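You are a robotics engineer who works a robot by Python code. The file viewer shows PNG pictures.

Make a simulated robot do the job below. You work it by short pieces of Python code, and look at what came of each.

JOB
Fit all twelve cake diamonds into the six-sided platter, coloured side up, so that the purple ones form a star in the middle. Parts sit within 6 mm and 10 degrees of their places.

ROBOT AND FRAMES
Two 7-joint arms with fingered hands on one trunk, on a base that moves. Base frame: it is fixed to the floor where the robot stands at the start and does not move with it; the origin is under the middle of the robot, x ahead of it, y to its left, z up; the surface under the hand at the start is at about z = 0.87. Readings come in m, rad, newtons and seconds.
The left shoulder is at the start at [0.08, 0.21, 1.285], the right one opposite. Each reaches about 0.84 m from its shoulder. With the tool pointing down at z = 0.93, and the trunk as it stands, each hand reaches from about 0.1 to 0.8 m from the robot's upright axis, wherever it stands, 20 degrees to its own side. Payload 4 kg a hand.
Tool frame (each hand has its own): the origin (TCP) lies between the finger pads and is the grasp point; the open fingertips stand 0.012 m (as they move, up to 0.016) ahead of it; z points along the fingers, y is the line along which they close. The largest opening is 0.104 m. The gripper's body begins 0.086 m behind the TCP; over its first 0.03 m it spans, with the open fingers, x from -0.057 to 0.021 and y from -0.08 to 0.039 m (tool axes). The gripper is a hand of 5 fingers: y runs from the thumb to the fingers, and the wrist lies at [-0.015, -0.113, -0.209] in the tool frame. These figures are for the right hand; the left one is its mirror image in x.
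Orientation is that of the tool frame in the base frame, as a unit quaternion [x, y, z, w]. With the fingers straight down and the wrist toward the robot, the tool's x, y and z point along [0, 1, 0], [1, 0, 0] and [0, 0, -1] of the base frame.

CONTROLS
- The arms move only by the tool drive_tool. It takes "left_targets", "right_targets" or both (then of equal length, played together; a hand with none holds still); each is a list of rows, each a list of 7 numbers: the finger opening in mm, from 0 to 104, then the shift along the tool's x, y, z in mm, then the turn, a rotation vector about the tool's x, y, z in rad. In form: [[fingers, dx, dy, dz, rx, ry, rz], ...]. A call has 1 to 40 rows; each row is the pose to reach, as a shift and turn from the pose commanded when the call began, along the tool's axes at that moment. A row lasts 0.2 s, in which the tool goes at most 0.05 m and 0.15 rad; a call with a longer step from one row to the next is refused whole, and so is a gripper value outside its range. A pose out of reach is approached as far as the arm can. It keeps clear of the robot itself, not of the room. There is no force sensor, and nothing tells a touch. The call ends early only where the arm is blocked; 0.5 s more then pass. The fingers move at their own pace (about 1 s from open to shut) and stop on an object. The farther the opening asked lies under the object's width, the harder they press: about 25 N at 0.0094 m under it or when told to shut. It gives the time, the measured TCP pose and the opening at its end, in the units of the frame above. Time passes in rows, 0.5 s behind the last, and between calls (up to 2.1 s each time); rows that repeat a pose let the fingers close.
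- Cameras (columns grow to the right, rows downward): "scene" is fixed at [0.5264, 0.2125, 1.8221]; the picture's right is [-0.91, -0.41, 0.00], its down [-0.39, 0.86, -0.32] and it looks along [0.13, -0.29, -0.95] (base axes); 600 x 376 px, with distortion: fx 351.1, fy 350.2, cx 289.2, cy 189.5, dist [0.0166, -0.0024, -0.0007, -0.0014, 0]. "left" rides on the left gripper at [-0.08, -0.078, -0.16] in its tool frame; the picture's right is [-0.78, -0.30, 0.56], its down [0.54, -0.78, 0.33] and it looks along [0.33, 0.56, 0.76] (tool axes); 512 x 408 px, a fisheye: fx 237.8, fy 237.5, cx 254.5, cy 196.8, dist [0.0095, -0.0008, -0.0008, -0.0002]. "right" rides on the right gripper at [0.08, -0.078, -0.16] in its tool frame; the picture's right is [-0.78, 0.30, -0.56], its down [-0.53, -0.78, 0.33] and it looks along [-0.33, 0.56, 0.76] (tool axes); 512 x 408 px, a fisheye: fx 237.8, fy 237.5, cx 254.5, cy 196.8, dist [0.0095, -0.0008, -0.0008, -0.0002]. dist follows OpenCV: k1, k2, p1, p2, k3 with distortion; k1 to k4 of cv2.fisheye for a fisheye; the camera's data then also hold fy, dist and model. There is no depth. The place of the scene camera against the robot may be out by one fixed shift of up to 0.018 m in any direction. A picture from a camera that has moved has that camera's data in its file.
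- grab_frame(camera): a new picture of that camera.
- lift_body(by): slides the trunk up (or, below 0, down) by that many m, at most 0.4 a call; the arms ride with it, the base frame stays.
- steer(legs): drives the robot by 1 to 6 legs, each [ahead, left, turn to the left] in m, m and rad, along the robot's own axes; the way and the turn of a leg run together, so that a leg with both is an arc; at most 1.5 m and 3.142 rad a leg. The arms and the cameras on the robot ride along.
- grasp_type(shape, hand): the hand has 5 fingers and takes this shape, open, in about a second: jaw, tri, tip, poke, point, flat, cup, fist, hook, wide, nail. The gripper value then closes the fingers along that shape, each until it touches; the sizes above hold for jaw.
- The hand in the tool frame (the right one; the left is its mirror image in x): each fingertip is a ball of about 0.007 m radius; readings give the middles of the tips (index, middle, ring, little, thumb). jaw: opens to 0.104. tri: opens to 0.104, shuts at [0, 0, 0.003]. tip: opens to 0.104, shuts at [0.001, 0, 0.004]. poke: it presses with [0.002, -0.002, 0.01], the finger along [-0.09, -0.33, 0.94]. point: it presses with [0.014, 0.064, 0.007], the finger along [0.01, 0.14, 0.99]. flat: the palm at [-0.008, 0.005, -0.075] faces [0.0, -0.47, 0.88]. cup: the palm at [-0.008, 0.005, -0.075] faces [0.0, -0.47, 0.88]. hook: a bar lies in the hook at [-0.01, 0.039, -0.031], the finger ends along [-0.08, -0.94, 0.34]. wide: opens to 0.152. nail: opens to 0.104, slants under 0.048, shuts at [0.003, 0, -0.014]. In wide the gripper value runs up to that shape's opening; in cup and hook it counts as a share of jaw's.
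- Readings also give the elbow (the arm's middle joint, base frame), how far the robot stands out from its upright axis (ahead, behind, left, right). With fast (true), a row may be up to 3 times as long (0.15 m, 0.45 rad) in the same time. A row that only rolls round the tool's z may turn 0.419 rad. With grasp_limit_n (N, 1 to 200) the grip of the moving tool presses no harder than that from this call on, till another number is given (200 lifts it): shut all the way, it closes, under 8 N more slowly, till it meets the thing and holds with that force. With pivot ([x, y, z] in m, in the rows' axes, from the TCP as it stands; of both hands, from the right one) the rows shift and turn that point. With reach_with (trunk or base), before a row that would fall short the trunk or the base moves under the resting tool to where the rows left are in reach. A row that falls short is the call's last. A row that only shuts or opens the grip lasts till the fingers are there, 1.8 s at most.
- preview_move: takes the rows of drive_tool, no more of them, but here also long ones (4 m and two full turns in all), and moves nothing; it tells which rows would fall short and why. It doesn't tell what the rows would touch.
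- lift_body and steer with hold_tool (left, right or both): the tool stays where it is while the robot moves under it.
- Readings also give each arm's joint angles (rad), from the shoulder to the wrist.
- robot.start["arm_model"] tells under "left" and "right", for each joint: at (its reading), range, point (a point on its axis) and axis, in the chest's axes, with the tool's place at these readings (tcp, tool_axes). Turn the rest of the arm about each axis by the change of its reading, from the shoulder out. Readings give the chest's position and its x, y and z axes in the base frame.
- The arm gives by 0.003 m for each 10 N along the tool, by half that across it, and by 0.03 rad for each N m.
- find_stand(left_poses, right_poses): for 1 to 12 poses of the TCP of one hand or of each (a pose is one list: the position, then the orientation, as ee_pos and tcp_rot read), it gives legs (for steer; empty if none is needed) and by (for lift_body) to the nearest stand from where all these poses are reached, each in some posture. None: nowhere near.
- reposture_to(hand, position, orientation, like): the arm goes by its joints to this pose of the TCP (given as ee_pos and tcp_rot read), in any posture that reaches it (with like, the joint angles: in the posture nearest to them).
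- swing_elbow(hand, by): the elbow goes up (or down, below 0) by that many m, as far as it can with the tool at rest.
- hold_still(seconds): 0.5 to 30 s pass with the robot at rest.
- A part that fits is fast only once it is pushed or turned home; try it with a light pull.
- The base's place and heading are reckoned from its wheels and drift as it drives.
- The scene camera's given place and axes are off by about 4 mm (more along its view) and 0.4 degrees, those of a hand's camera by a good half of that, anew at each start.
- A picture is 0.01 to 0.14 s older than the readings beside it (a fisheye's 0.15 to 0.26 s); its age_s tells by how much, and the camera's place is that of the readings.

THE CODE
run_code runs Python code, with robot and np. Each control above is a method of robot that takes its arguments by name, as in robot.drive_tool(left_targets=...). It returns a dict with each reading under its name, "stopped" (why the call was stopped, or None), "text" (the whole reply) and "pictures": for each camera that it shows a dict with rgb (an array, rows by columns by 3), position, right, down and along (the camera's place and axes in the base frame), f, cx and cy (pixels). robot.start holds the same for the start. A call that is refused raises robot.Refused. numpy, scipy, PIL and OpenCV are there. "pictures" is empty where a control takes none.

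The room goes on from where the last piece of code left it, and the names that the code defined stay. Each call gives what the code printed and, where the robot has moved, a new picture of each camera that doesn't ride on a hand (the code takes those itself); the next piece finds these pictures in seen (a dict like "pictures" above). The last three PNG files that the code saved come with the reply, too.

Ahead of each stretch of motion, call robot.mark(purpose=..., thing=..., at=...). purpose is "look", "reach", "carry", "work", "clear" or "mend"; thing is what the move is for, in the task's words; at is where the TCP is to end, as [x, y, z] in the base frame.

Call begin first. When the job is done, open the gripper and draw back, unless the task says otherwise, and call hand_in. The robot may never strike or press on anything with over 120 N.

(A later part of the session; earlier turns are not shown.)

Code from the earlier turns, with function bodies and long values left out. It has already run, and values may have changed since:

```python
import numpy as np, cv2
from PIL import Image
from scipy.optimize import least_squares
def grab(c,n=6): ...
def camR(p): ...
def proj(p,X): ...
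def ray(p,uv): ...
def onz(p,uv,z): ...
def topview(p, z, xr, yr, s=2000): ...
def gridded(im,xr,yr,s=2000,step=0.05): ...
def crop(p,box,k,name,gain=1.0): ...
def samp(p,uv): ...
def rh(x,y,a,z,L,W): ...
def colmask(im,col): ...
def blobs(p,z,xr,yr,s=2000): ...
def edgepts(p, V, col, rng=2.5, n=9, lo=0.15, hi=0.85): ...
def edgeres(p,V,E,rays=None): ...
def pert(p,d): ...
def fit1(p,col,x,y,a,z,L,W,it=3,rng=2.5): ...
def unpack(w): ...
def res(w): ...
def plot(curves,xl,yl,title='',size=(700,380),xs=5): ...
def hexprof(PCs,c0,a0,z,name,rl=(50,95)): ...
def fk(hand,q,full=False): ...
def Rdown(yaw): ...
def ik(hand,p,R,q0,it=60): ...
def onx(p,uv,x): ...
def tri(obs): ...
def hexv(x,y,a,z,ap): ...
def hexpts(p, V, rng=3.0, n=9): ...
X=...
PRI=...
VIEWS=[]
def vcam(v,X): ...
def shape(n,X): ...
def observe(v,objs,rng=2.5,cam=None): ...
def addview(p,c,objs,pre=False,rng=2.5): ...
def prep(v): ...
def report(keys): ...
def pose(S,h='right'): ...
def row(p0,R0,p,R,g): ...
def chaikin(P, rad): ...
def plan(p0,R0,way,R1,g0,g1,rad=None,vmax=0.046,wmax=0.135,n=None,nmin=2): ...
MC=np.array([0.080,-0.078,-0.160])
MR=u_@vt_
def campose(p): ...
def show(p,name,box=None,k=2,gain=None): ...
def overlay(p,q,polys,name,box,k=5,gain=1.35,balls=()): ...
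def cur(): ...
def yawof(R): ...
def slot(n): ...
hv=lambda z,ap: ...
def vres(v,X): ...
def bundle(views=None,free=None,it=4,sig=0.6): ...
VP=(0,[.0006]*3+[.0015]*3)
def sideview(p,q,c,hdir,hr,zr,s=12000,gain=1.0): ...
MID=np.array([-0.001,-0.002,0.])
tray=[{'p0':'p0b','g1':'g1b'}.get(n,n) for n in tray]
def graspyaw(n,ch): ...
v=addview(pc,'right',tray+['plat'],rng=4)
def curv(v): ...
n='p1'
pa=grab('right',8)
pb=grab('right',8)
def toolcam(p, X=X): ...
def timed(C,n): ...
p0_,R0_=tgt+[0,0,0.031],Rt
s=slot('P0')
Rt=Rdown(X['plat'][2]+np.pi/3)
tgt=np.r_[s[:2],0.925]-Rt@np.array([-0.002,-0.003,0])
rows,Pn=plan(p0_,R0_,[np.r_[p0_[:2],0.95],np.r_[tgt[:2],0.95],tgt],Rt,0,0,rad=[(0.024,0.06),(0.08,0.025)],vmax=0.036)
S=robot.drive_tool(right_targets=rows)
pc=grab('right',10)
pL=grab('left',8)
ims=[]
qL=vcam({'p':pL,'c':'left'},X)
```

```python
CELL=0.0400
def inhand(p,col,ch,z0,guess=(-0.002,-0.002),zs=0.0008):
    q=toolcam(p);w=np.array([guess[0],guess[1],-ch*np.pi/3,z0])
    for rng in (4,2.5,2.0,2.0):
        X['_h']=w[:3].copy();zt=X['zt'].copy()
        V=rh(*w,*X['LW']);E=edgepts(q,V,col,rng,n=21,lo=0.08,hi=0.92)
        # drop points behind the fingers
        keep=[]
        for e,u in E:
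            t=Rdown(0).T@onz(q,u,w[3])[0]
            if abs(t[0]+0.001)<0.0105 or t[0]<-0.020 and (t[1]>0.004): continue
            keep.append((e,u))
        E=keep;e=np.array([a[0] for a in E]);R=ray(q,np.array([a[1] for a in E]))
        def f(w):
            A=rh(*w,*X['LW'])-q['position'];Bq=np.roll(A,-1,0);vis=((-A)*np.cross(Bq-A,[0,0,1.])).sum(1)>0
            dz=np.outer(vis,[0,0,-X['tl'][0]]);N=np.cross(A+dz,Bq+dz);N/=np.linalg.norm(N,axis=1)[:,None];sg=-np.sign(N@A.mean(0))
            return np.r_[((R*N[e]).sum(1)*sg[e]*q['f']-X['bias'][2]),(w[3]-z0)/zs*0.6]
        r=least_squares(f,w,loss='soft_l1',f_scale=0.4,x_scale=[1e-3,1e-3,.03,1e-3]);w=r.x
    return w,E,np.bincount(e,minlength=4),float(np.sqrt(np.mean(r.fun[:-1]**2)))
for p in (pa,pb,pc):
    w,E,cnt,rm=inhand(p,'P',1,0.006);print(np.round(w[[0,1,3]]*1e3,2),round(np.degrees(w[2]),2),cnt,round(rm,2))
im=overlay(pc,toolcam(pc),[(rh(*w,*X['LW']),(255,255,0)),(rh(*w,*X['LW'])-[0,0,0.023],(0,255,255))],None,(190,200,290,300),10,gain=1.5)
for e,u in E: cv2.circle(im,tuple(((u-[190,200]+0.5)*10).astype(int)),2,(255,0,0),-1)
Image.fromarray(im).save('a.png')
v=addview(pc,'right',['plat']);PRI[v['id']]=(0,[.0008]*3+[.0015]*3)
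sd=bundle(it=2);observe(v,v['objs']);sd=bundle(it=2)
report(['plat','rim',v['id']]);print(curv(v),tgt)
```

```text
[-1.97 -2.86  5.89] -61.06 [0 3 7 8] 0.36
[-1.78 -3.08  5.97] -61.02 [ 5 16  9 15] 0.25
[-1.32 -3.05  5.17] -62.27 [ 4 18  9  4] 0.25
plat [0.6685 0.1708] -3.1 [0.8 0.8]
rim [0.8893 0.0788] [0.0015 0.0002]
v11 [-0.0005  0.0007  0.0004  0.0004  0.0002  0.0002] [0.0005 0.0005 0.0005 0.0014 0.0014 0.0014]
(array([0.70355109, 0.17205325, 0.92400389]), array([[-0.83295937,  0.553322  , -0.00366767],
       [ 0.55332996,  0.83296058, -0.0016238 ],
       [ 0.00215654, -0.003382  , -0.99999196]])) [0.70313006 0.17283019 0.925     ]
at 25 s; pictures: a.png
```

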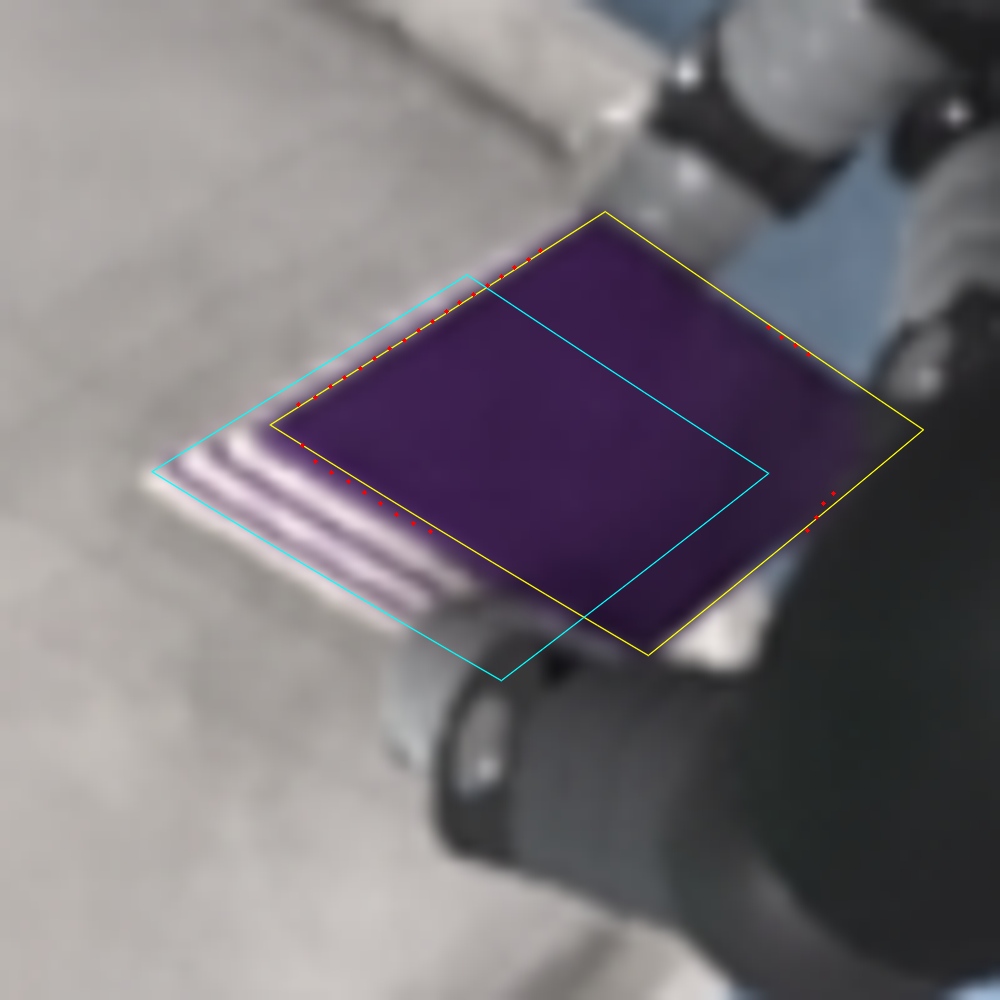

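```python
def edgepts(p,V,col,rng=2.5,n=9,lo=0.15,hi=0.85):
    cen=V.mean(0);out=[];cu=proj(p,cen);ts=np.arange(-rng-1.5,rng+2.01,0.1);Hh,Ww=p['rgb'].shape[:2]
    for e in range(len(V)):
        A,Bq=V[e],V[(e+1)%len(V)];fs=np.linspace(lo,hi,n)[:,None]
        U=proj(p,A+(Bq-A)*fs);T=proj(p,A+(Bq-A)*(fs+0.01))-U;T/=np.linalg.norm(T,axis=1)[:,None];Nn=np.c_[T[:,1],-T[:,0]]
        if Nn[n//2]@(U[n//2]-cu)<0: Nn=-Nn
        PR=samp(p,U[:,None,:]+ts[None,:,None]*Nn[:,None,:])
        for u,nn,pr in zip(U,Nn,PR):
            if p['model']=='fisheye' and np.hypot(u[0]-256,u[1]-204)>260: continue
            if not(4<u[0]<Ww-5 and 4<u[1]<Hh-5): continue
            c0=pr[:8].mean(0)
            if not colmask(c0[None],col)[0]: continue
            # distance in colour; stop at the first clear step
            d=np.linalg.norm(pr-c0,axis=1);th=max(0.17*np.linalg.norm(c0),9)
            idx=np.nonzero(d>th)[0]
            if len(idx)==0 or idx[0]>len(d)-12 or idx[0]<6: continue
            i0=idx[0];i1=min(len(d),i0+18);k=i0+np.argmax(d[i0:i1]);dm=d[k]
            if dm<max(0.3*np.linalg.norm(c0),16): continue
            j=np.nonzero(d>=dm/2)[0][0]
            if j==0: continue
            out.append((e,u+(ts[j-1]+0.1*(dm/2-d[j-1])/(d[j]-d[j-1]))*nn))
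    return out
def sideprof(v,n,e):
    q=vcam(v,X);V=shape(n,X);A,Bq=V[e],V[(e+1)%4];zs=np.arange(-5,32,0.2)
    Pt=(A+(Bq-A)*np.linspace(.2,.8,15)[:,None])[None]-zs[:,None,None]*np.array([0,0,1e-3])
    return zs,samp(q,proj(q,Pt)).mean(1)[:,1 if n[0]=='p' else 0]*1.5,'%s e%d'%(n,e)
cur_=[]
for vi in (7,10):
    q=vcam(VIEWS[vi],X)
    for n in VIEWS[vi]['o']:
        if n=='plat': continue
        A=shape(n,X)-q['position'];Bq=np.roll(A,-1,0);nr=np.cross(Bq-A,[0,0,1.]);nr/=np.linalg.norm(nr,axis=1)[:,None];t=((-A)*nr).sum(1)/-A[:,2]
        for e in range(4):
            if t[e]>0.55: cur_.append(sideprof(VIEWS[vi],n,e))
print(len(cur_))
Image.fromarray(np.vstack([plot(cur_[:5],(-5,32),(0,255),'',(1100,400),2),plot(cur_[5:10],(-5,32),(0,255),'',(1100,400),2)])).save('a.png')
for p in (pa,pb,pc):
    w,E,cnt,rm=inhand(p,'P',1,0.006);print(np.round(w[[0,1,3]]*1e3,2),round(np.degrees(w[2]),2),cnt,round(rm,2))
```

```text
7
[-2.24 -2.35  6.56] -60.75 [ 5 19  9 14] 0.21
[-1.83 -2.87  5.84] -61.01 [ 6 18  9 14] 0.16
[-1.46 -2.81  5.36] -62.43 [ 5 18  9 12] 0.15
at 25 s; pictures: a.png
```

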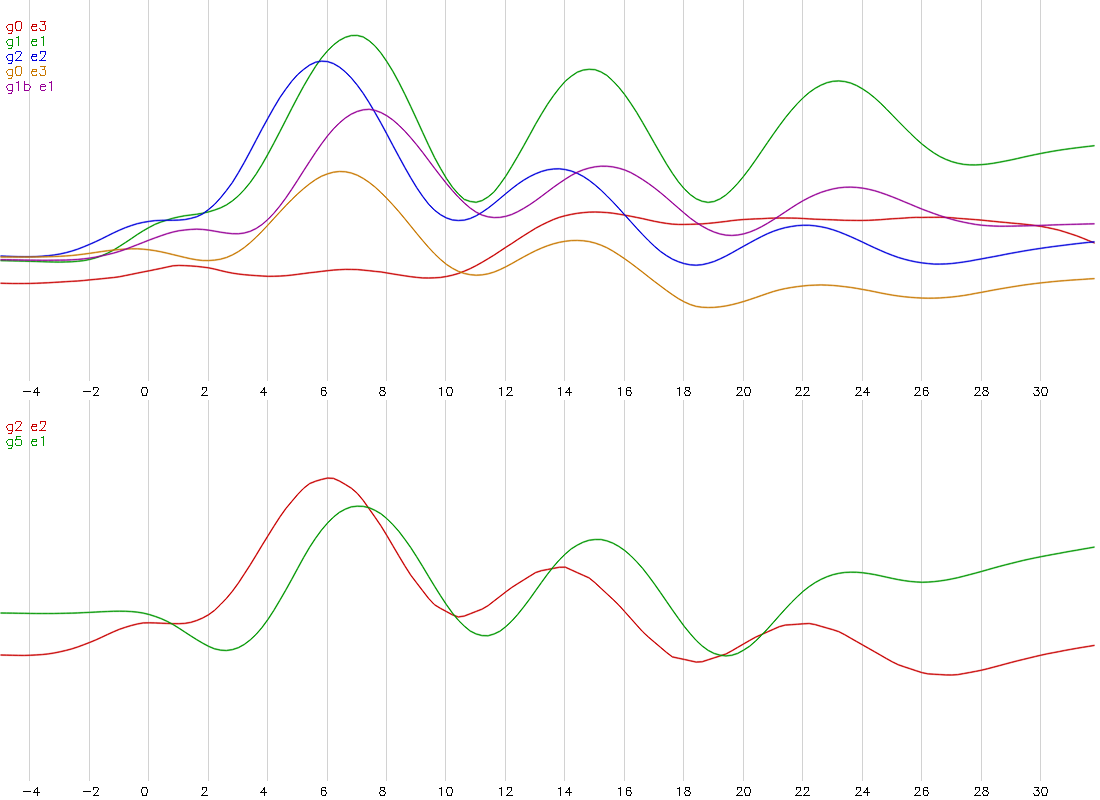

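```python
PRI['tl']=(0.003,0.001)
for rep in range(2):
    for vv in VIEWS: observe(vv,vv['objs'])
    sd=bundle(it=2)
report(['mr','ml','zt','tl','LW','bias','rim','plat'])
for vv in VIEWS[5:]: print(vv['c'],np.round(X.get(vv.get('id'),0),4),{n:round(float(np.sqrt(np.mean(r**2))),2) for n,r in vres(vv,X).items()})
for p in (pa,pb,pc):
    w,E,cnt,rm=inhand(p,'P',1,X['zt'][0]-0.895);print(np.round(w[[0,1,3]]*1e3,2),round(np.degrees(w[2]),2),cnt,round(rm,2))
print(curv(v))
```

```text
mr [ 0.0031 -0.0013 -0.0012 -0.0021 -0.0014 -0.002 ] [0.001  0.0009 0.0012 0.0015 0.0016 0.0015]
ml [0.0005 0.0012 0.0026 0.0003 0.0008 0.0023] [0.0013 0.0011 0.0013 0.002  0.0021 0.0018]
zt [0.9015] [0.0015]
tl [0.003] [0.0003]
LW [0.0635 0.0368] [0.0003 0.0002]
bias [-0.0472 -0.2842 -0.1445] [0.0645 0.0501 0.0536]
rim [0.8893 0.0788] [0.0015 0.0002]
plat [0.6686 0.1709] -3.1 [0.8 0.8]
right [-0.0003  0.0003 -0.0005  0.0006 -0.0001  0.0001] {'g0': 0.38, 'g1': 0.33, 'g2': 0.3, 'g3': 0.27, 'g4': 0.1, 'p0': 0.13, 'p1': 0.17, 'p3': 0.45, 'plat': 0.29}
scene 0 {'plat': 0.12}
right [-0.0003 -0.0002  0.0003  0.0001  0.0003 -0.0002] {'g0': 0.43, 'g1': 0.95, 'g2': 0.41, 'g3': 0.32, 'g4': 0.11, 'p0': 0.18, 'p1': 0.15, 'p3': 0.41, 'plat': 0.07}
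right [ 0.0001 -0.0003  0.0002 -0.0006 -0.0003 -0.0001] {'plat': 0.12}
left [-0.      0.0002 -0.      0.0004  0.0001  0.0004] {'plat': 0.31}
right [ 0.0011 -0.0003  0.0001  0.0002 -0.0004  0.0002] {'g0': 0.49, 'g1b': 0.52, 'g2': 0.47, 'g3': 0.31, 'g4': 0.12, 'g5': 0.52, 'p0b': 0.3, 'p1': 0.16, 'p2': 0.18, 'p3': 0.17, 'p4': 0.26}
right [-0.0005  0.0008  0.0004  0.0004  0.0003  0.0002] {'plat': 0.13}
[-1.7  -2.89  6.41] -61.09 [ 5 18  9 15] 0.27
[-1.17 -3.52  5.51] -61.26 [ 5 18  8 15] 0.28
[-0.76 -3.55  4.78] -62.83 [ 6 17  9 13] 0.18
(array([0.70352975, 0.17210735, 0.92396252]), array([[-0.8329638 ,  0.5533152 , -0.00368668],
       [ 0.55332319,  0.8329651 , -0.001611  ],
       [ 0.00217948, -0.00338183, -0.99999191]]))
at 25 s; pictures: none, as the robot has not moved
```

```python
X['zp'][:]=0.9043;PRI['zp']=(0.9043,0.002)
def placepose(sl,w,ztop):
    s=slot(sl) if isinstance(sl,str) else sl
    y0=yawof(CURR);yw=s[2]-w[2];yw=y0+(yw-y0+np.pi/2)%np.pi-np.pi/2
    c,s_=np.cos(yw),np.sin(yw)
    return np.array([s[0]-(c*w[0]-s_*w[1]),s[1]-(s_*w[0]+c*w[1]),ztop-w[3]]),Rdown(yw)
w,E,cnt,rm=inhand(pc,'P',1,0.006,zs=0.0003);print(np.round(w[[0,1,3]]*1e3,2),round(np.degrees(w[2]),2))
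CURP,CURR=curv(v)
tgt,Rt=placepose('P0',w,0.9040)
def descend(p0,R0,tgt,Rt,g,fr=(0.2,0.55,0.85,1.0)):
    return [row(p0,R0,np.r_[tgt[:2],p0[2]+(tgt[2]-p0[2])*f],Rt,g) for f in fr]
rows=descend(CURP,CURR,tgt,Rt,0);print(np.round(rows,3))
robot.mark(purpose='carry',thing='purple cake diamond',at=[float(a) for a in tgt])
S=robot.drive_tool(right_targets=rows)
pd=grab('right',8);pLd=grab('left',6);print(S['clock'],S['right_grip_width'],S['right_ee_pos'],campose(pd)[0],tgt)
w2,E,cnt,rm=inhand(pd,'P',1,0.006,zs=0.0003);print(np.round(w2[[0,1,3]]*1e3,2),round(np.degrees(w2[2]),2))
robot.mark(purpose='clear',thing='purple cake diamond',at=[float(a) for a in tgt+[0,0,0.03]])
S=robot.drive_tool(right_targets=[[38,0,0,0,0,0,0],[38,0,0,-8,0,0,0],[38,0,0,-22,0,0,0],[38,0,0,-30,0,0,0]])
pe=grab('right',8);pLe=grab('left',6);print(S['clock'],S['right_grip_width'],S['right_ee_pos'],S['right_fingertips'][0::4],campose(pe)[0])
X['P0']=slot('P0')
v=addview(pe,'right',['plat','P0'],rng=3.5);PRI[v['id']]=(0,[.0008]*3+[.0015]*3)
vl=addview(pLe,'left',['plat']);PRI[vl['id']]=VP
sd=bundle(it=2);observe(v,v['objs']);sd=bundle(it=2)
def sloterr(n,key=None):
    s=slot(n);d=X[key or n]-s;return np.round(d[:2]*1e3,1),round(float(np.degrees((d[2]+np.pi/2)%np.pi-np.pi/2)),1)
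report(['plat','zp','P0',v['id']]);print(sloterr('P0'))
overlay(pe,vcam(v,X),[(shape('P0',X),(255,255,0)),(rh(*slot('P0'),0.904,*X['LW']),(255,0,0))],'a.png',(100,160,300,360),5)
Image.fromarray(np.hstack([sideview(p_,vcam({'p':p_,'c':'left'},X),tgt,np.array([0,-1.]),(-0.04,0.04),(0.871,0.935),9000) for p_ in (pLd,pLe)])).save('b.png')
```

```text
[-1.1  -3.14  5.7 ] -62.67
[[ 0.     1.747 -1.761  5.142 -0.003 -0.002 -0.055]
 [ 0.     1.727 -1.731 14.124 -0.003 -0.002 -0.055]
 [ 0.     1.711 -1.705 21.823 -0.003 -0.002 -0.055]
 [ 0.     1.702 -1.692 25.672 -0.003 -0.002 -0.055]]
25.9 0.0282 [0.7014, 0.1707, 0.8979] [0.70142372 0.16937555 0.89834779] [0.70108109 0.17159876 0.89829998]
[-1.36 -3.01  5.87] -62.37
27.9 0.0368 [0.7016, 0.1722, 0.9288] [[0.0001, 0.0279, 0.0036], [-0.0003, -0.0275, 0.0033]] [0.70112196 0.17188641 0.92837048]
plat [0.6685 0.1713] -3.1 [0.8 0.8]
zp [0.9039] [0.0014]
P0 [0.7023 0.1668] -1.7 [1.1 0.8]
v12 [-0.0001 -0.0015 -0.0004 -0.0015  0.0002 -0.0003] [0.0005 0.0005 0.0004 0.0014 0.0014 0.0014]
(array([-0.9, -2.6]), 1.4)
at 28 s; pictures: scene, a.png, b.png
```

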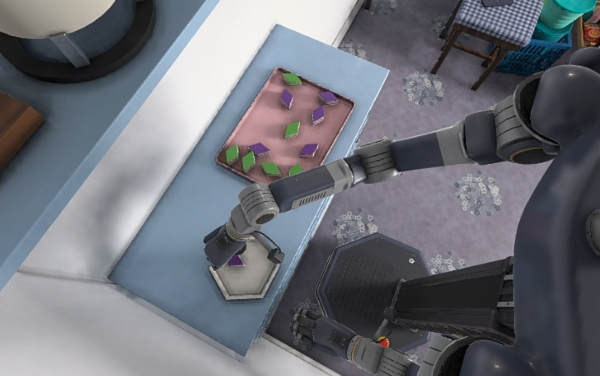

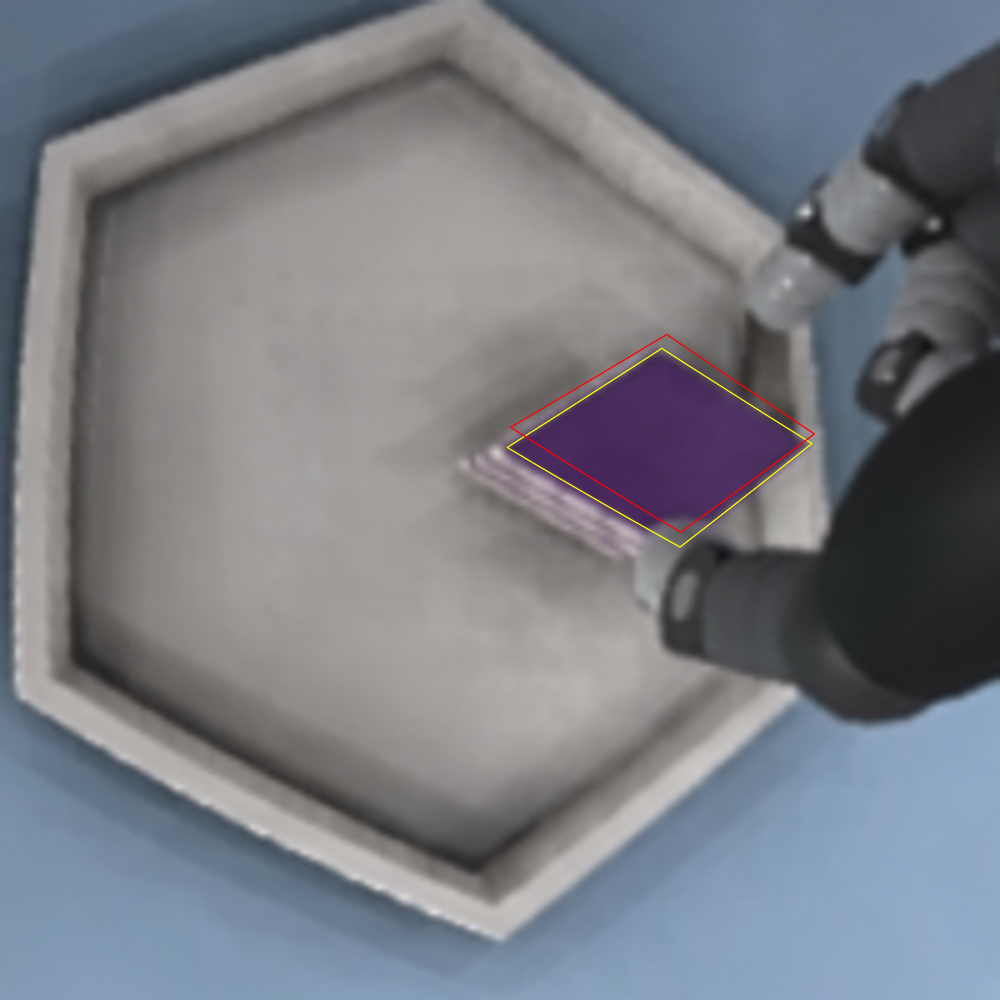

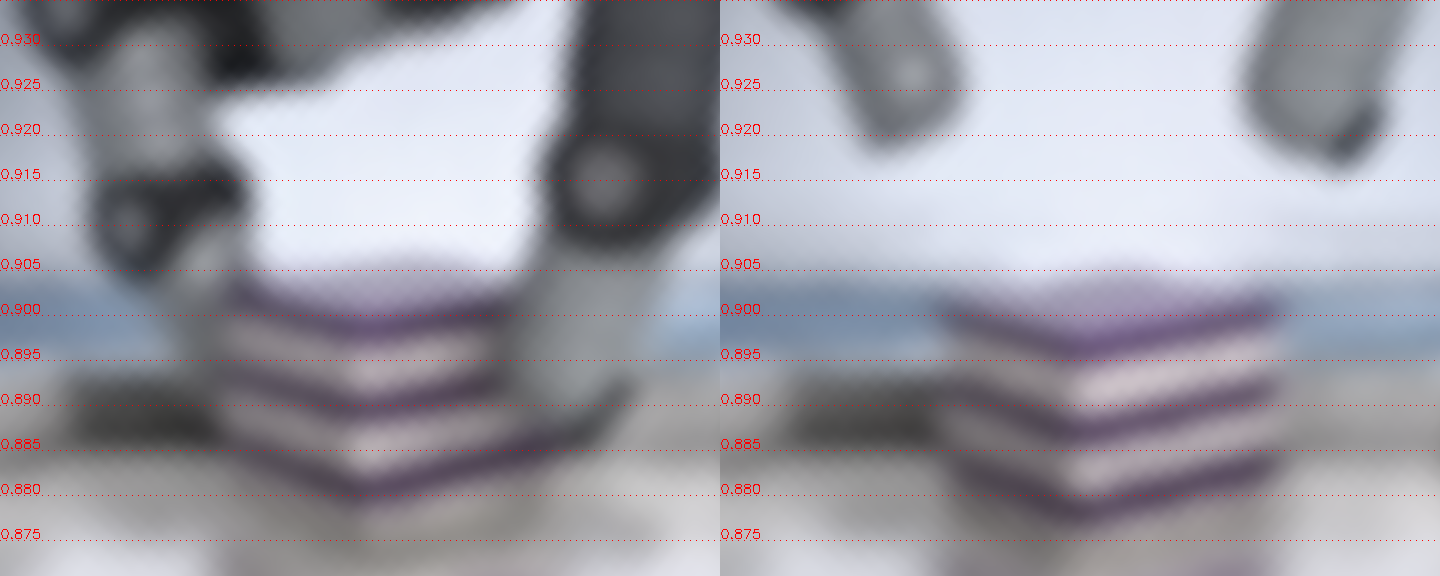

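```python
def lineprof(vs,A,Bq,z,rl,ch=0):
    A=np.array(A);Bq=np.array(Bq);t=(Bq-A)/np.linalg.norm(Bq-A);n=np.array([t[1],-t[0]]);rr=np.arange(rl[0],rl[1],0.2)/1e3;cur=[]
    for vi in vs:
        p=vcam(VIEWS[vi],X);Xp=(A+(Bq-A)*np.linspace(0,1,25)[:,None])[None]+rr[:,None,None]*n
        Xp=np.concatenate([Xp,np.full(Xp.shape[:2]+(1,),z)],-1);Sg=samp(p,proj(p,Xp)).mean(1);vv=p['position']-np.r_[(A+Bq)/2,z]
        cur.append((rr*1e3,Sg[:,ch],'%s%d tan=%.2f'%(VIEWS[vi]['c'],vi,-(vv[:2]@n)/vv[2])))
    return plot(cur,rl,(20,240),'%s %s'%(A,Bq),(700,380),2)
xr=(0.57,0.9);yr=(-0.45,-0.02)
Image.fromarray(np.hstack([gridded(topview(vcam(VIEWS[i],X)|{'rgb':np.clip(VIEWS[i]['p']['img']*1.3,0,255).astype(np.uint8)},0.887,xr,yr,1900),xr,yr,1900,0.02) for i in (4,10)])).save('a.png')
ims=[lineprof([0,2,4,10],(0.70,-0.408),(0.745,-0.4105),0.887,(-20,16)),lineprof([0,1,2,4,5,7],(0.76,-0.054),(0.68,-0.050),0.887,(-20,16)),
     lineprof([0,1,2,4,10],(0.865,-0.30),(0.871,-0.20),0.887,(-20,16)),lineprof([0,1,2,4,5,7],(0.603,-0.14),(0.599,-0.22),0.887,(-20,16))]
Image.fromarray(np.vstack([np.hstack(ims[:2]),np.hstack(ims[2:])])).save('b.png')
```

```text
at 28 s; pictures: a.png, b.png
```

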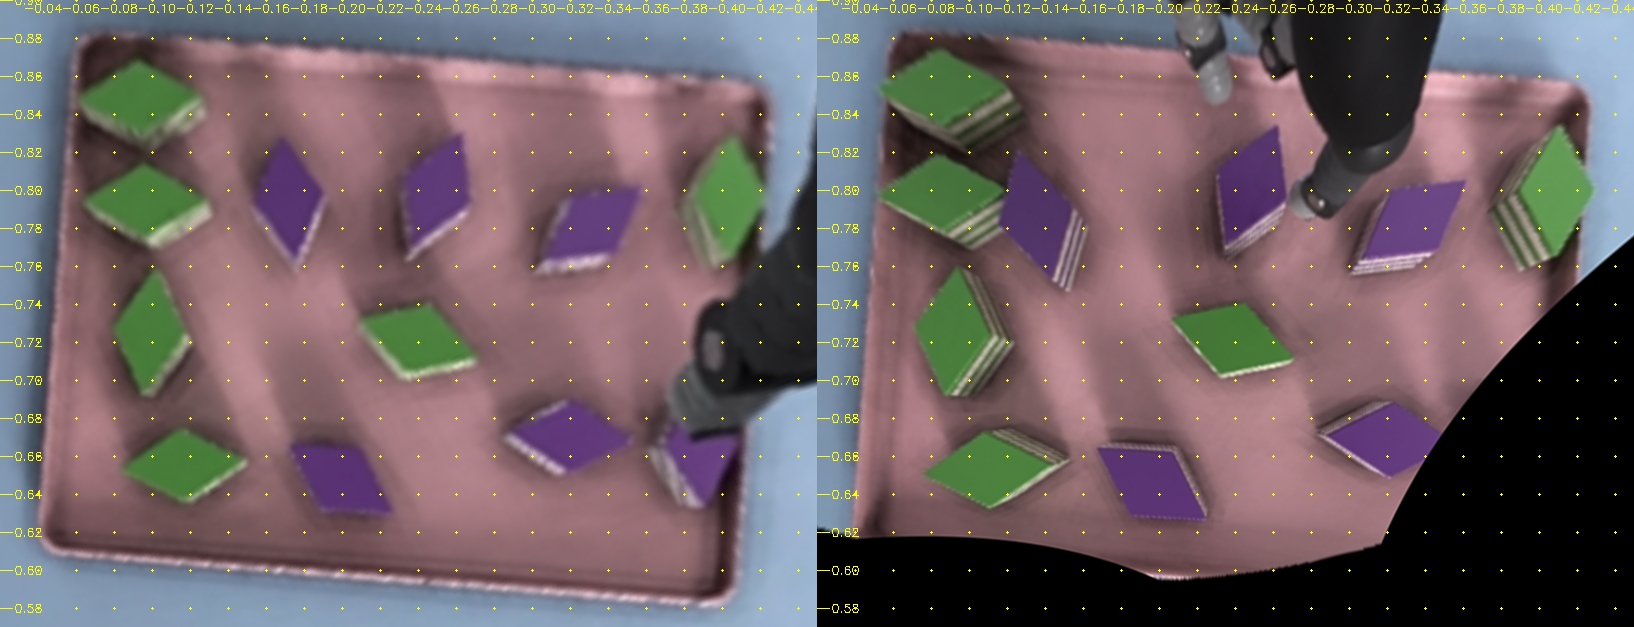

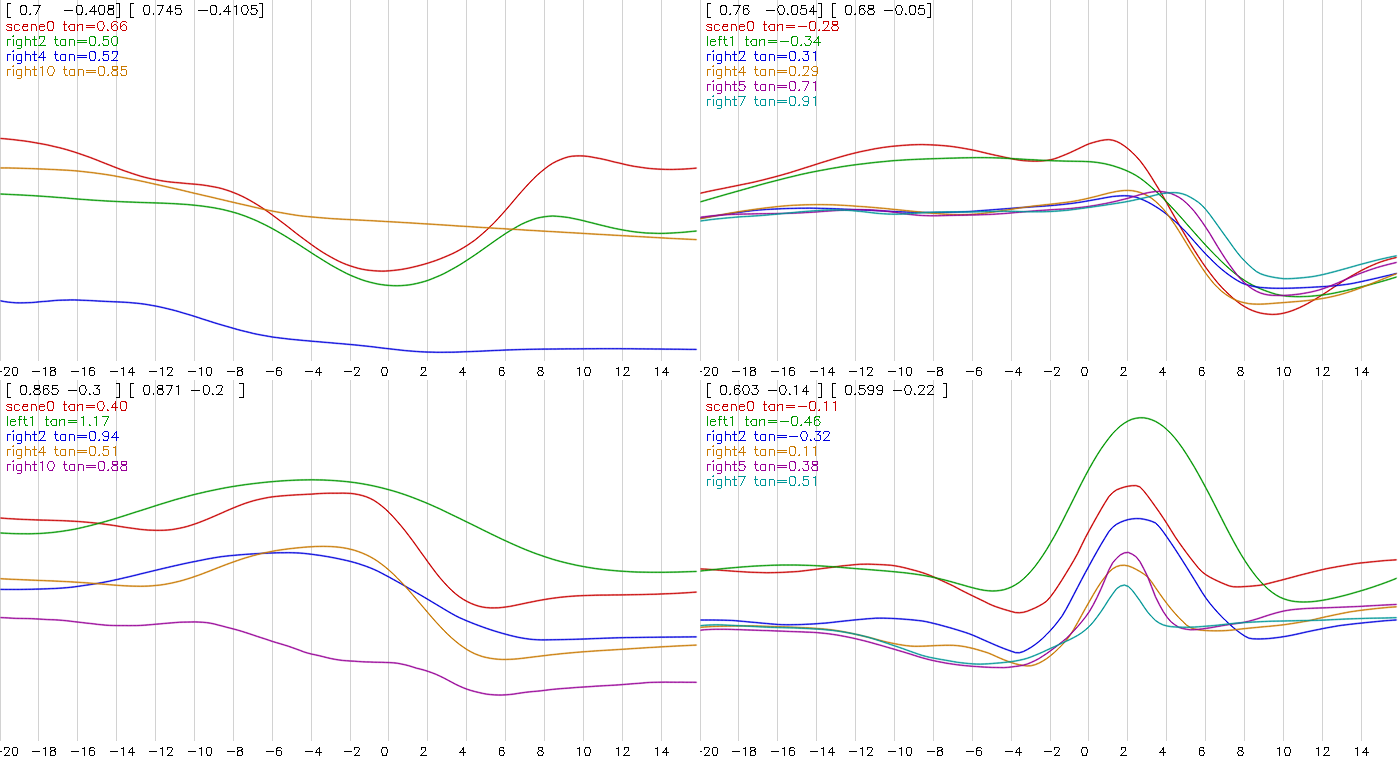

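```python
placed=['P0']
HP=(0,[.0008]*3+[.0015]*3)
def locate(p,objs,keep=False,free=(),rng=3.0):
    v=addview(p,'right',objs,rng=rng);PRI[v['id']]=HP
    for i in range(2):
        bundle([v],free=[v['id']]+list(free),it=2);observe(v,objs,2.5)
    bundle([v],free=[v['id']]+list(free),it=2)
    if not keep: VIEWS.pop()
    return v
def heldworld(P_,R_,w):
    c=P_+R_@(Rdown(0).T@np.array([w[0],w[1],w[3]]));return np.array([c[0],c[1],yawof(R_)+w[2]]),c[2]
def poserr(q,s):
    d=q-s;return np.round(d[:2]*1e3,1),round(float(np.degrees((d[2]+np.pi/2)%np.pi-np.pi/2)),1)
vv=locate(pd,['plat']);Pd,Rd=curv(vv);hw,hz=heldworld(Pd,Rd,w2);print(Pd,poserr(hw,slot('P0')),hz,sloterr('P0'))
def polydist(V,pt):
    return -cv2.pointPolygonTest((V[:,:2]*1e3).astype(np.float32),(float(pt[0]*1e3),float(pt[1]*1e3)),True)
def fingerclear(n,ch,opening,others):
    yw=graspyaw(n,ch);d=np.array([np.cos(yw),np.sin(yw)]);out=[]
    for sg in (1,-1):
        out.append(min((round(min(polydist(shape(o,X),X[n][:2]+sg*d*(opening/2+7.5+k)/1e3) for k in (0,5))-8,1),o) for o in others if o!=n))
    return round(float(np.degrees(yw))),out
tray.remove('p1')
for n,ch in [('g1b',1),('p0b',1),('g0',1),('g2',1),('g3',1),('g4',-1),('g5',-1),('p3',-1),('p5',-1),('p4',1),('p2',1)]: print(n,ch,fingerclear(n,ch,44,tray))
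MID=np.array([-0.001,-0.0025,0.])
def st(S): print('t',S['clock'],'grip',S['right_grip_width'],'ee',S['right_ee_pos'],'stopped',S['stopped'],[l for l in S['text'].split('\n') if 'short' in l or 'block' in l])
THING={'p':'purple cake diamond','g':'green cake diamond'}
def mark(pu,n,at): robot.mark(purpose=pu,thing=THING[n[0].lower()],at=[round(float(a),4) for a in at])
def pick(n,ch,opening=43,zg=None,close=True,dry=False):
    global CURP,CURR,CURG,S,HELD,PZ
    zg=zg or X['zt'][0]-0.006
    Rt=Rdown(graspyaw(n,ch));tgt=np.r_[X[n][:2],zg]-Rt@MID
    rows,Pn=plan(CURP,CURR,[np.r_[CURP[:2],0.95],np.r_[tgt[:2],0.95],tgt],Rt,CURG,opening,rad=[(0.95-CURP[2],0.08),(0.07,0.028)],vmax=0.046)
    if close: rows+=[rows[-1],[0]+rows[-1][1:]]
    if dry: print(np.round(Pn,3),robot.preview_move(right_targets=rows)['text']);return
    mark('reach',n,tgt);S=robot.drive_tool(right_targets=rows,grasp_limit_n=5);st(S)
    CURP,CURR,CURG=tgt,Rt,(0 if close else opening)
    p=grab('right',6);v=locate(p,[o for o in tray if o!=n]);P_,R_=curv(v);print('at pick: off by',np.round((P_-tgt)*1e3,1),round(np.degrees(yawof(R_)-yawof(Rt)),1))
    PZ=X['zt'][0]-P_[2];CURP=(P_+tgt)/2
    if close:
        w,E,cnt,rm=inhand(p,n[0].upper(),ch,PZ,zs=0.0003);HELD=(n,ch,w);print('in hand',np.round(w[[0,1,3]]*1e3,1),round(np.degrees(w[2]),1),cnt,round(rm,2))
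        overlay(p,toolcam(p),[(rh(*w,*X['LW']),(255,255,0))],'a.png',(170,180,310,320),5,gain=1.6)
    return p
CURP,CURR=curv(v);CURG=38
pick('g1b',1,dry=True)
```

```text
[0.70093006 0.16958368 0.89854218] (array([-0.3, -2.5]), 0.6) 0.9044270134282174 (array([-0.9, -2.6]), 1.4)
g1b 1 (-27, [(1.4, 'g0'), (15.4, 'g2')])
p0b 1 (75, [(-14.4, 'g1b'), (39.8, 'g1b')])
g0 1 (-28, [(52.9, 'g1b'), (2.1, 'g1b')])
g2 1 (54, [(29.3, 'g1b'), (24.0, 'g3')])
g3 1 (-26, [(23.7, 'g2'), (55.2, 'g2')])
g4 -1 (12, [(63.1, 'p2'), (33.7, 'p4')])
g5 -1 (-60, [(62.9, 'p2'), (14.2, 'p2')])
p3 -1 (-3, [(28.7, 'g4'), (53.0, 'g3')])
p5 -1 (-55, [(51.8, 'p4'), (14.6, 'p4')])
p4 1 (-33, [(33.1, 'p5'), (58.1, 'p5')])
p2 1 (7, [(49.2, 'g5'), (49.7, 'p4')])
[[ 0.701  0.169  0.933]
 [ 0.705  0.159  0.941]
 [ 0.711  0.14   0.947]
 [ 0.72   0.117  0.949]
 [ 0.728  0.094  0.95 ]
 [ 0.736  0.07   0.95 ]
 [ 0.745  0.047  0.95 ]
 [ 0.753  0.023  0.95 ]
 [ 0.761 -0.001  0.95 ]
 [ 0.77  -0.024  0.95 ]
 [ 0.778 -0.048  0.949]
 [ 0.786 -0.071  0.946]
 [ 0.793 -0.091  0.934]
 [ 0.795 -0.095  0.914]
 [ 0.795 -0.095  0.9  ]
 [ 0.795 -0.095  0.895]] every row is in reach
right fingertips at the last pose, as now bent (base frame): [[0.818, -0.105, 0.891], [0.787, -0.099, 0.942], [0.776, -0.112, 0.951], [0.77, -0.123, 0.957], [0.77, -0.081, 0.892]]
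at 28 s; pictures: scene
```

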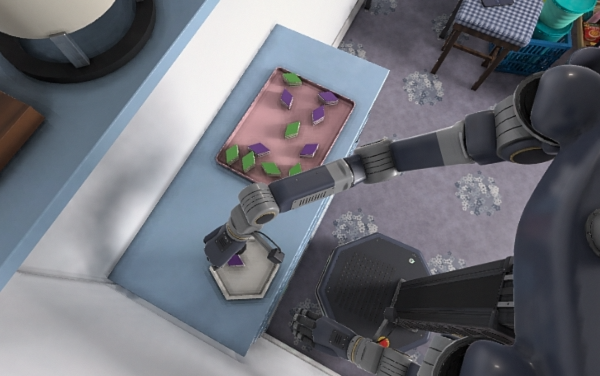

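```python
def pick(n,ch,opening=43,zg=None,close=True,dry=False):
    global CURP,CURR,CURG,S,HELD,PZ
    zg=zg or X['zt'][0]-0.006
    Rt=Rdown(graspyaw(n,ch));tgt=np.r_[X[n][:2],zg]-Rt@MID
    rows,Pn=plan(CURP,CURR,[np.r_[CURP[:2],0.95],np.r_[tgt[:2],0.95],tgt+[0,0,0.006]],Rt,CURG,opening,rad=[(0.95-CURP[2],0.08),(0.07,0.02)],vmax=0.046,wmax=0.145)
    rows.append(row(CURP,CURR,tgt,Rt,opening))
    if close: rows+=[rows[-1],[0]+rows[-1][1:]]
    pv=robot.preview_move(right_targets=rows)['text']
    if dry or 'every row is in reach' not in pv: print(np.round(Pn,3),pv);raise SystemExit
    mark('reach',n,tgt);S=robot.drive_tool(right_targets=rows,grasp_limit_n=5);st(S)
    CURP,CURR,CURG=tgt,Rt,(0 if close else opening)
    p=grab('right',6);v=locate(p,[o for o in tray if o!=n]);P_,R_=curv(v);print('at pick: off by',np.round((P_-tgt)*1e3,1),round(np.degrees(yawof(R_)-yawof(Rt)),1))
    PZ=X['zt'][0]-P_[2];CURP=(P_+tgt)/2
    if close:
        w,E,cnt,rm=inhand(p,n[0].upper(),ch,PZ,zs=0.0003);HELD=(n,ch,w);print('in hand',np.round(w[[0,1,3]]*1e3,1),round(np.degrees(w[2]),1),cnt,round(rm,2))
        overlay(p,toolcam(p),[(rh(*w,*X['LW']),(255,255,0))],'a.png',(170,180,310,320),5,gain=1.6)
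    return p
p=pick('g2',1)
```

```text
t 32.5 grip 0.0256 ee [0.7236, -0.0968, 0.8958] stopped None []
at pick: off by [0.4 1.8 1.1] 0.0
in hand [-2.8 -1.9  4.8] -60.0 [ 5 19  9 16] 0.41
at 33 s; pictures: scene, a.png
```

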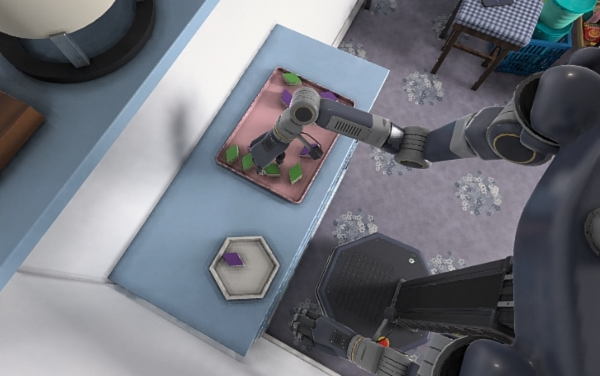

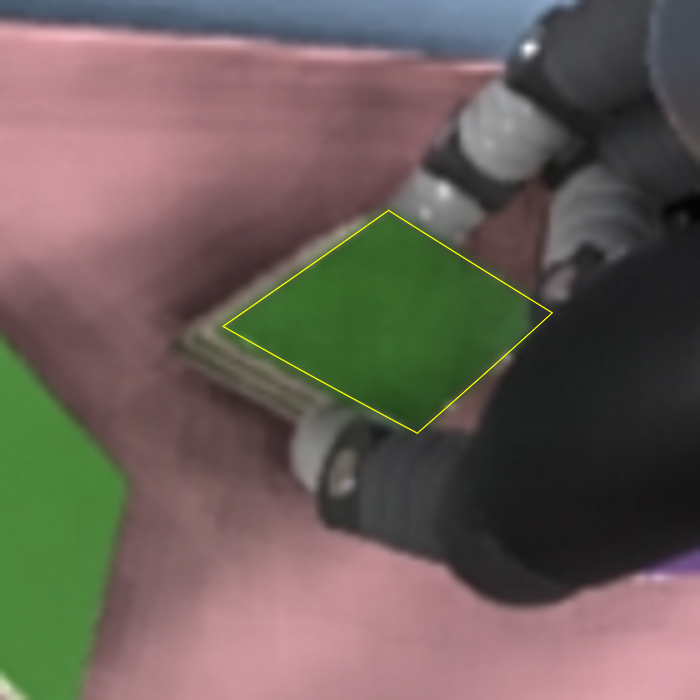

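```python
print(S['right_fingertips'])
p2=grab('right',8)
ims=[overlay(p_,toolcam(p_),[(rh(-0.002,-0.0025,-np.pi/3,0.0055,*X['LW']),(255,255,0))],None,(205,195,285,295),7,gain=1.9) for p_ in (pa,p,p2)]
Image.fromarray(np.hstack(ims)).save('a.png')
print(p['age_s'],np.abs(p['img']-p2['img'])[200:300,200:290].mean())
```

```text
[[0.0004, 0.0201, 0.0045], [-0.009, -0.0026, -0.0576], [-0.0247, -0.0054, -0.0643], [-0.0374, -0.006, -0.0693], [0.0, -0.0241, 0.003]]
0.199 1.5457608
at 33 s; pictures: a.png
```

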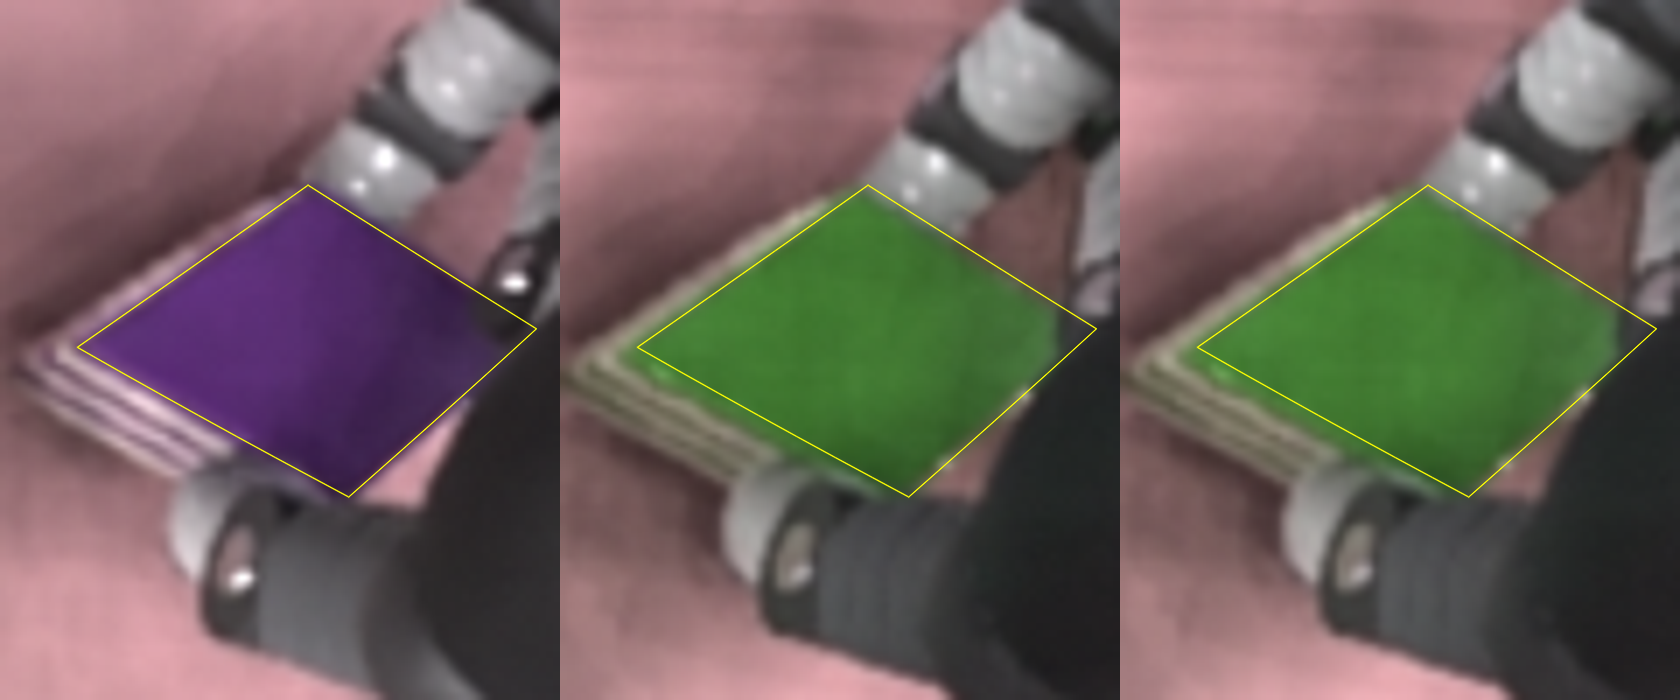

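```python
def checkhand(p,name='a.png',zs=0.0003):
    global HELD
    n,ch,w0=HELD
    w,E,cnt,rm=inhand(p,n[0].upper(),ch,PZ,guess=w0[:2],zs=zs);print('in hand',np.round(w[[0,1,3]]*1e3,1),round(np.degrees(w[2]),1),cnt,round(rm,2))
    HELD=(n,ch,w)
    if name: overlay(p,toolcam(p),[(rh(*w,*X['LW']),(255,255,0))],name,(170,180,310,320),5,gain=1.6)
    return w
s=slot('G1');mark('carry','g2',[s[0],s[1],0.9])
S=robot.drive_tool(right_targets=[[0,0,0,-z,0,0,0] for z in (5,13,22,31)]);st(S);print(S['right_fingertips'])
CURP=CURP+[0,0,0.031]
p3_=grab('right',6);checkhand(p3_,None)
ims=[overlay(p_,toolcam(p_),[(rh(-0.002,-0.0025,-np.pi/3,0.0055,*X['LW']),(255,255,0))],None,(195,195,285,295),7,gain=1.9) for p_ in (p2,p3_)]
Image.fromarray(np.hstack(ims)).save('a.png')
```

```text
t 33.7 grip 0.025 ee [0.7243, -0.0958, 0.9261] stopped None []
[[0.0004, 0.0201, 0.0045], [-0.009, -0.0026, -0.0576], [-0.0247, -0.0054, -0.0643], [-0.0374, -0.006, -0.0693], [0.0, -0.0241, 0.003]]
in hand [-2.3 -2.2  4.8] -60.1 [ 3 19  9 15] 0.17
at 34 s; pictures: scene, a.png
```

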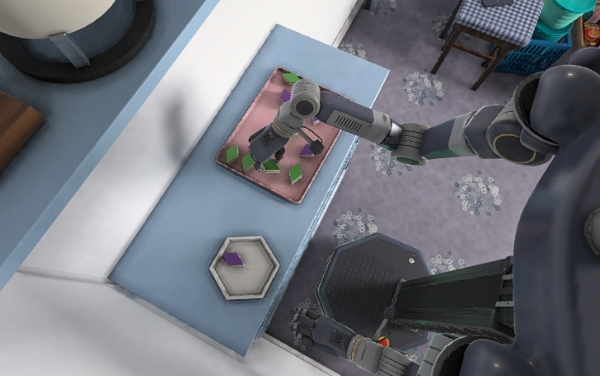

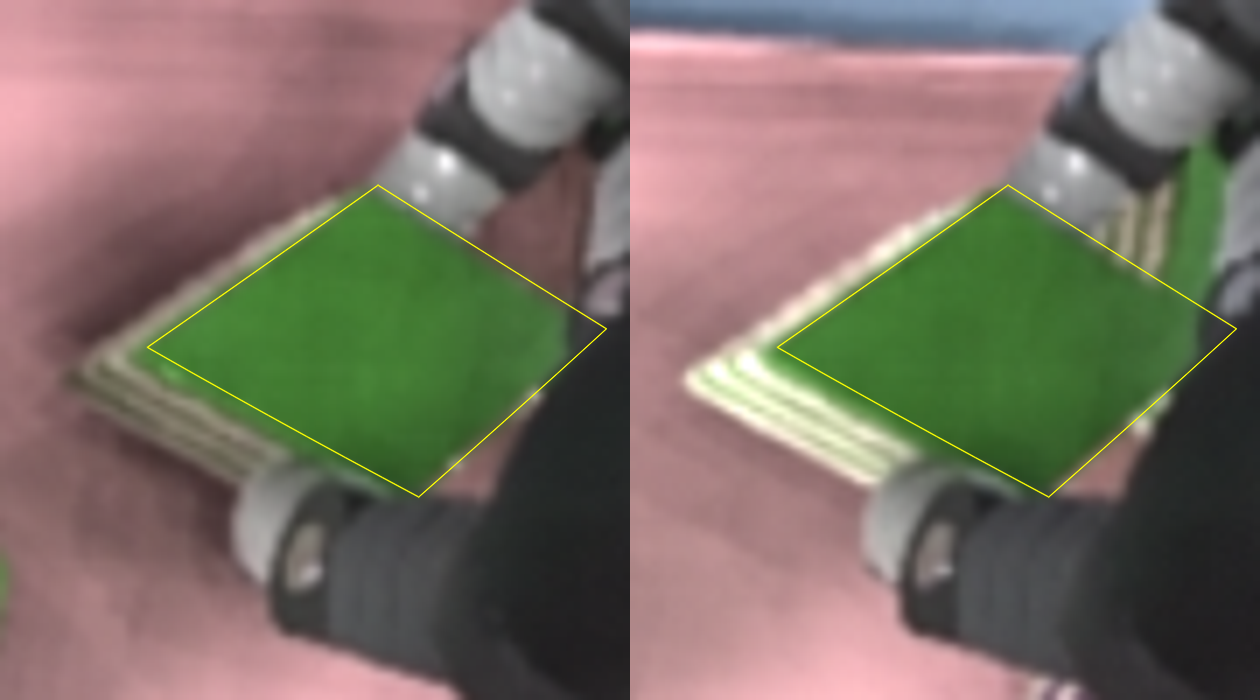

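```python
def holdpose(s,w,ztop,y0):
    yw=s[2]-w[2];yw=y0+(yw-y0+np.pi/2)%np.pi-np.pi/2
    c,s_=np.cos(yw),np.sin(yw)
    return np.array([s[0]-(c*w[0]-s_*w[1]),s[1]-(s_*w[0]+c*w[1]),ztop-w[3]]),Rdown(yw)
def look(names_=None,keep=False):
    global CURP,CURR,LV,LP
    LP=grab('right',6);LV=locate(LP,['plat']+placed,keep=keep);CURP,CURR=curv(LV);return LP
def showplat(name='a.png',extra=(),k=4,p=None,q=None):
    p=p or LP;q=q or vcam(LV,X);u=proj(q,hexv(*X['plat'],0.895,0.085));box=tuple(int(a) for a in np.r_[np.maximum(u.min(0),0),np.minimum(u.max(0),[512,408])])
    overlay(p,q,[(shape(n,X),(255,255,0)) for n in placed]+[(shape('plat',X),(0,255,255))]+list(extra),name,box,k,gain=1.3)
def carry(sl,yawdeg,goal=None,ztop=0.9335):
    global CURP,CURR,S,GOAL,SL
    n,ch,w=HELD;GOAL=slot(sl) if goal is None else goal;SL=sl
    tgt,Rt=holdpose(GOAL,w,ztop,np.radians(yawdeg))
    up=0.952-CURP[2]
    rows,Pn=plan(CURP,CURR,[np.r_[CURP[:2],0.952],np.r_[tgt[:2],0.952],tgt],Rt,0,0,rad=[(min(up,0.024),0.06),(0.08,0.952-tgt[2])],vmax=0.038,wmax=0.12)
    if up>0.04:
        # slow straight lift first
        p1=CURP+[0,0,0.022]
        r2,Pn=plan(p1,CURR,[np.r_[CURP[:2],0.952],np.r_[tgt[:2],0.952],tgt],Rt,0,0,rad=[(0.024,0.06),(0.08,0.952-tgt[2])],vmax=0.038,wmax=0.12)
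        rows=[[0,0,0,-z,0,0,0] for z in (5,13,22)]+[r_[:3]+[r_[3]-22]+r_[4:] for r_ in r2]
    pv=robot.preview_move(right_targets=rows)['text']
    if 'every row is in reach' not in pv: print(pv);raise RuntimeError('reach')
    mark('carry',n,np.r_[tgt[:2],0.90]);S=robot.drive_tool(right_targets=rows);st(S)
    if S['right_grip_width']<0.015: raise RuntimeError('lost the piece')
    p=look();w=checkhand(p,None);hw,hz=heldworld(CURP,CURR,w);print('hover: piece off goal',poserr(hw,GOAL),'top z %.4f'%hz,'tcp',np.round(CURP,4))
def lower(ztcp,fr=(0.2,0.55,0.85,1.0),g=0):
    global S
    n,ch,w=HELD;tgt,Rt=holdpose(GOAL,w,ztcp+w[3],yawof(CURR))
    rows=descend(CURP,CURR,tgt,Rt,g,fr)
    mark('carry',n,tgt);S=robot.drive_tool(right_targets=rows);st(S)
    p=look();w=checkhand(p,None);hw,hz=heldworld(CURP,CURR,w);print('low: piece off goal',poserr(hw,GOAL),'top z %.4f'%hz,'tcp',np.round(CURP,4))
    showplat(extra=[(rh(*hw,hz,*X['LW']),(255,0,255)),(rh(*GOAL,hz,*X['LW']),(255,0,0))])
    pl_=grab('left',5);Image.fromarray(sideview(pl_,vcam({'p':pl_,'c':'left'},X),CURP,np.array([0,-1.]),(-0.05,0.05),(0.871,0.945),8000)).save('b.png')
tray.remove('g2')
carry('G1',57)
lower(0.9018)
```

```text
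t 37.4 grip 0.0249 ee [0.6717, 0.2349, 0.9288] stopped None []
in hand [-2.3 -2.3  4.6] -60.3 [ 5 19  9 15] 0.18
hover: piece off goal (array([ 1.4, -1. ]), -0.3) top z 0.9331 tcp [0.6725 0.2334 0.9284]
t 38.6 grip 0.0249 ee [0.6712, 0.2367, 0.9025] stopped None []
in hand [-2.3 -2.3  4.6] -60.2 [ 5 19  9 15] 0.24
low: piece off goal (array([0.1, 0.6]), 0.3) top z 0.9075 tcp [0.6711 0.2351 0.9029]
at 39 s; pictures: scene, a.png, b.png
```

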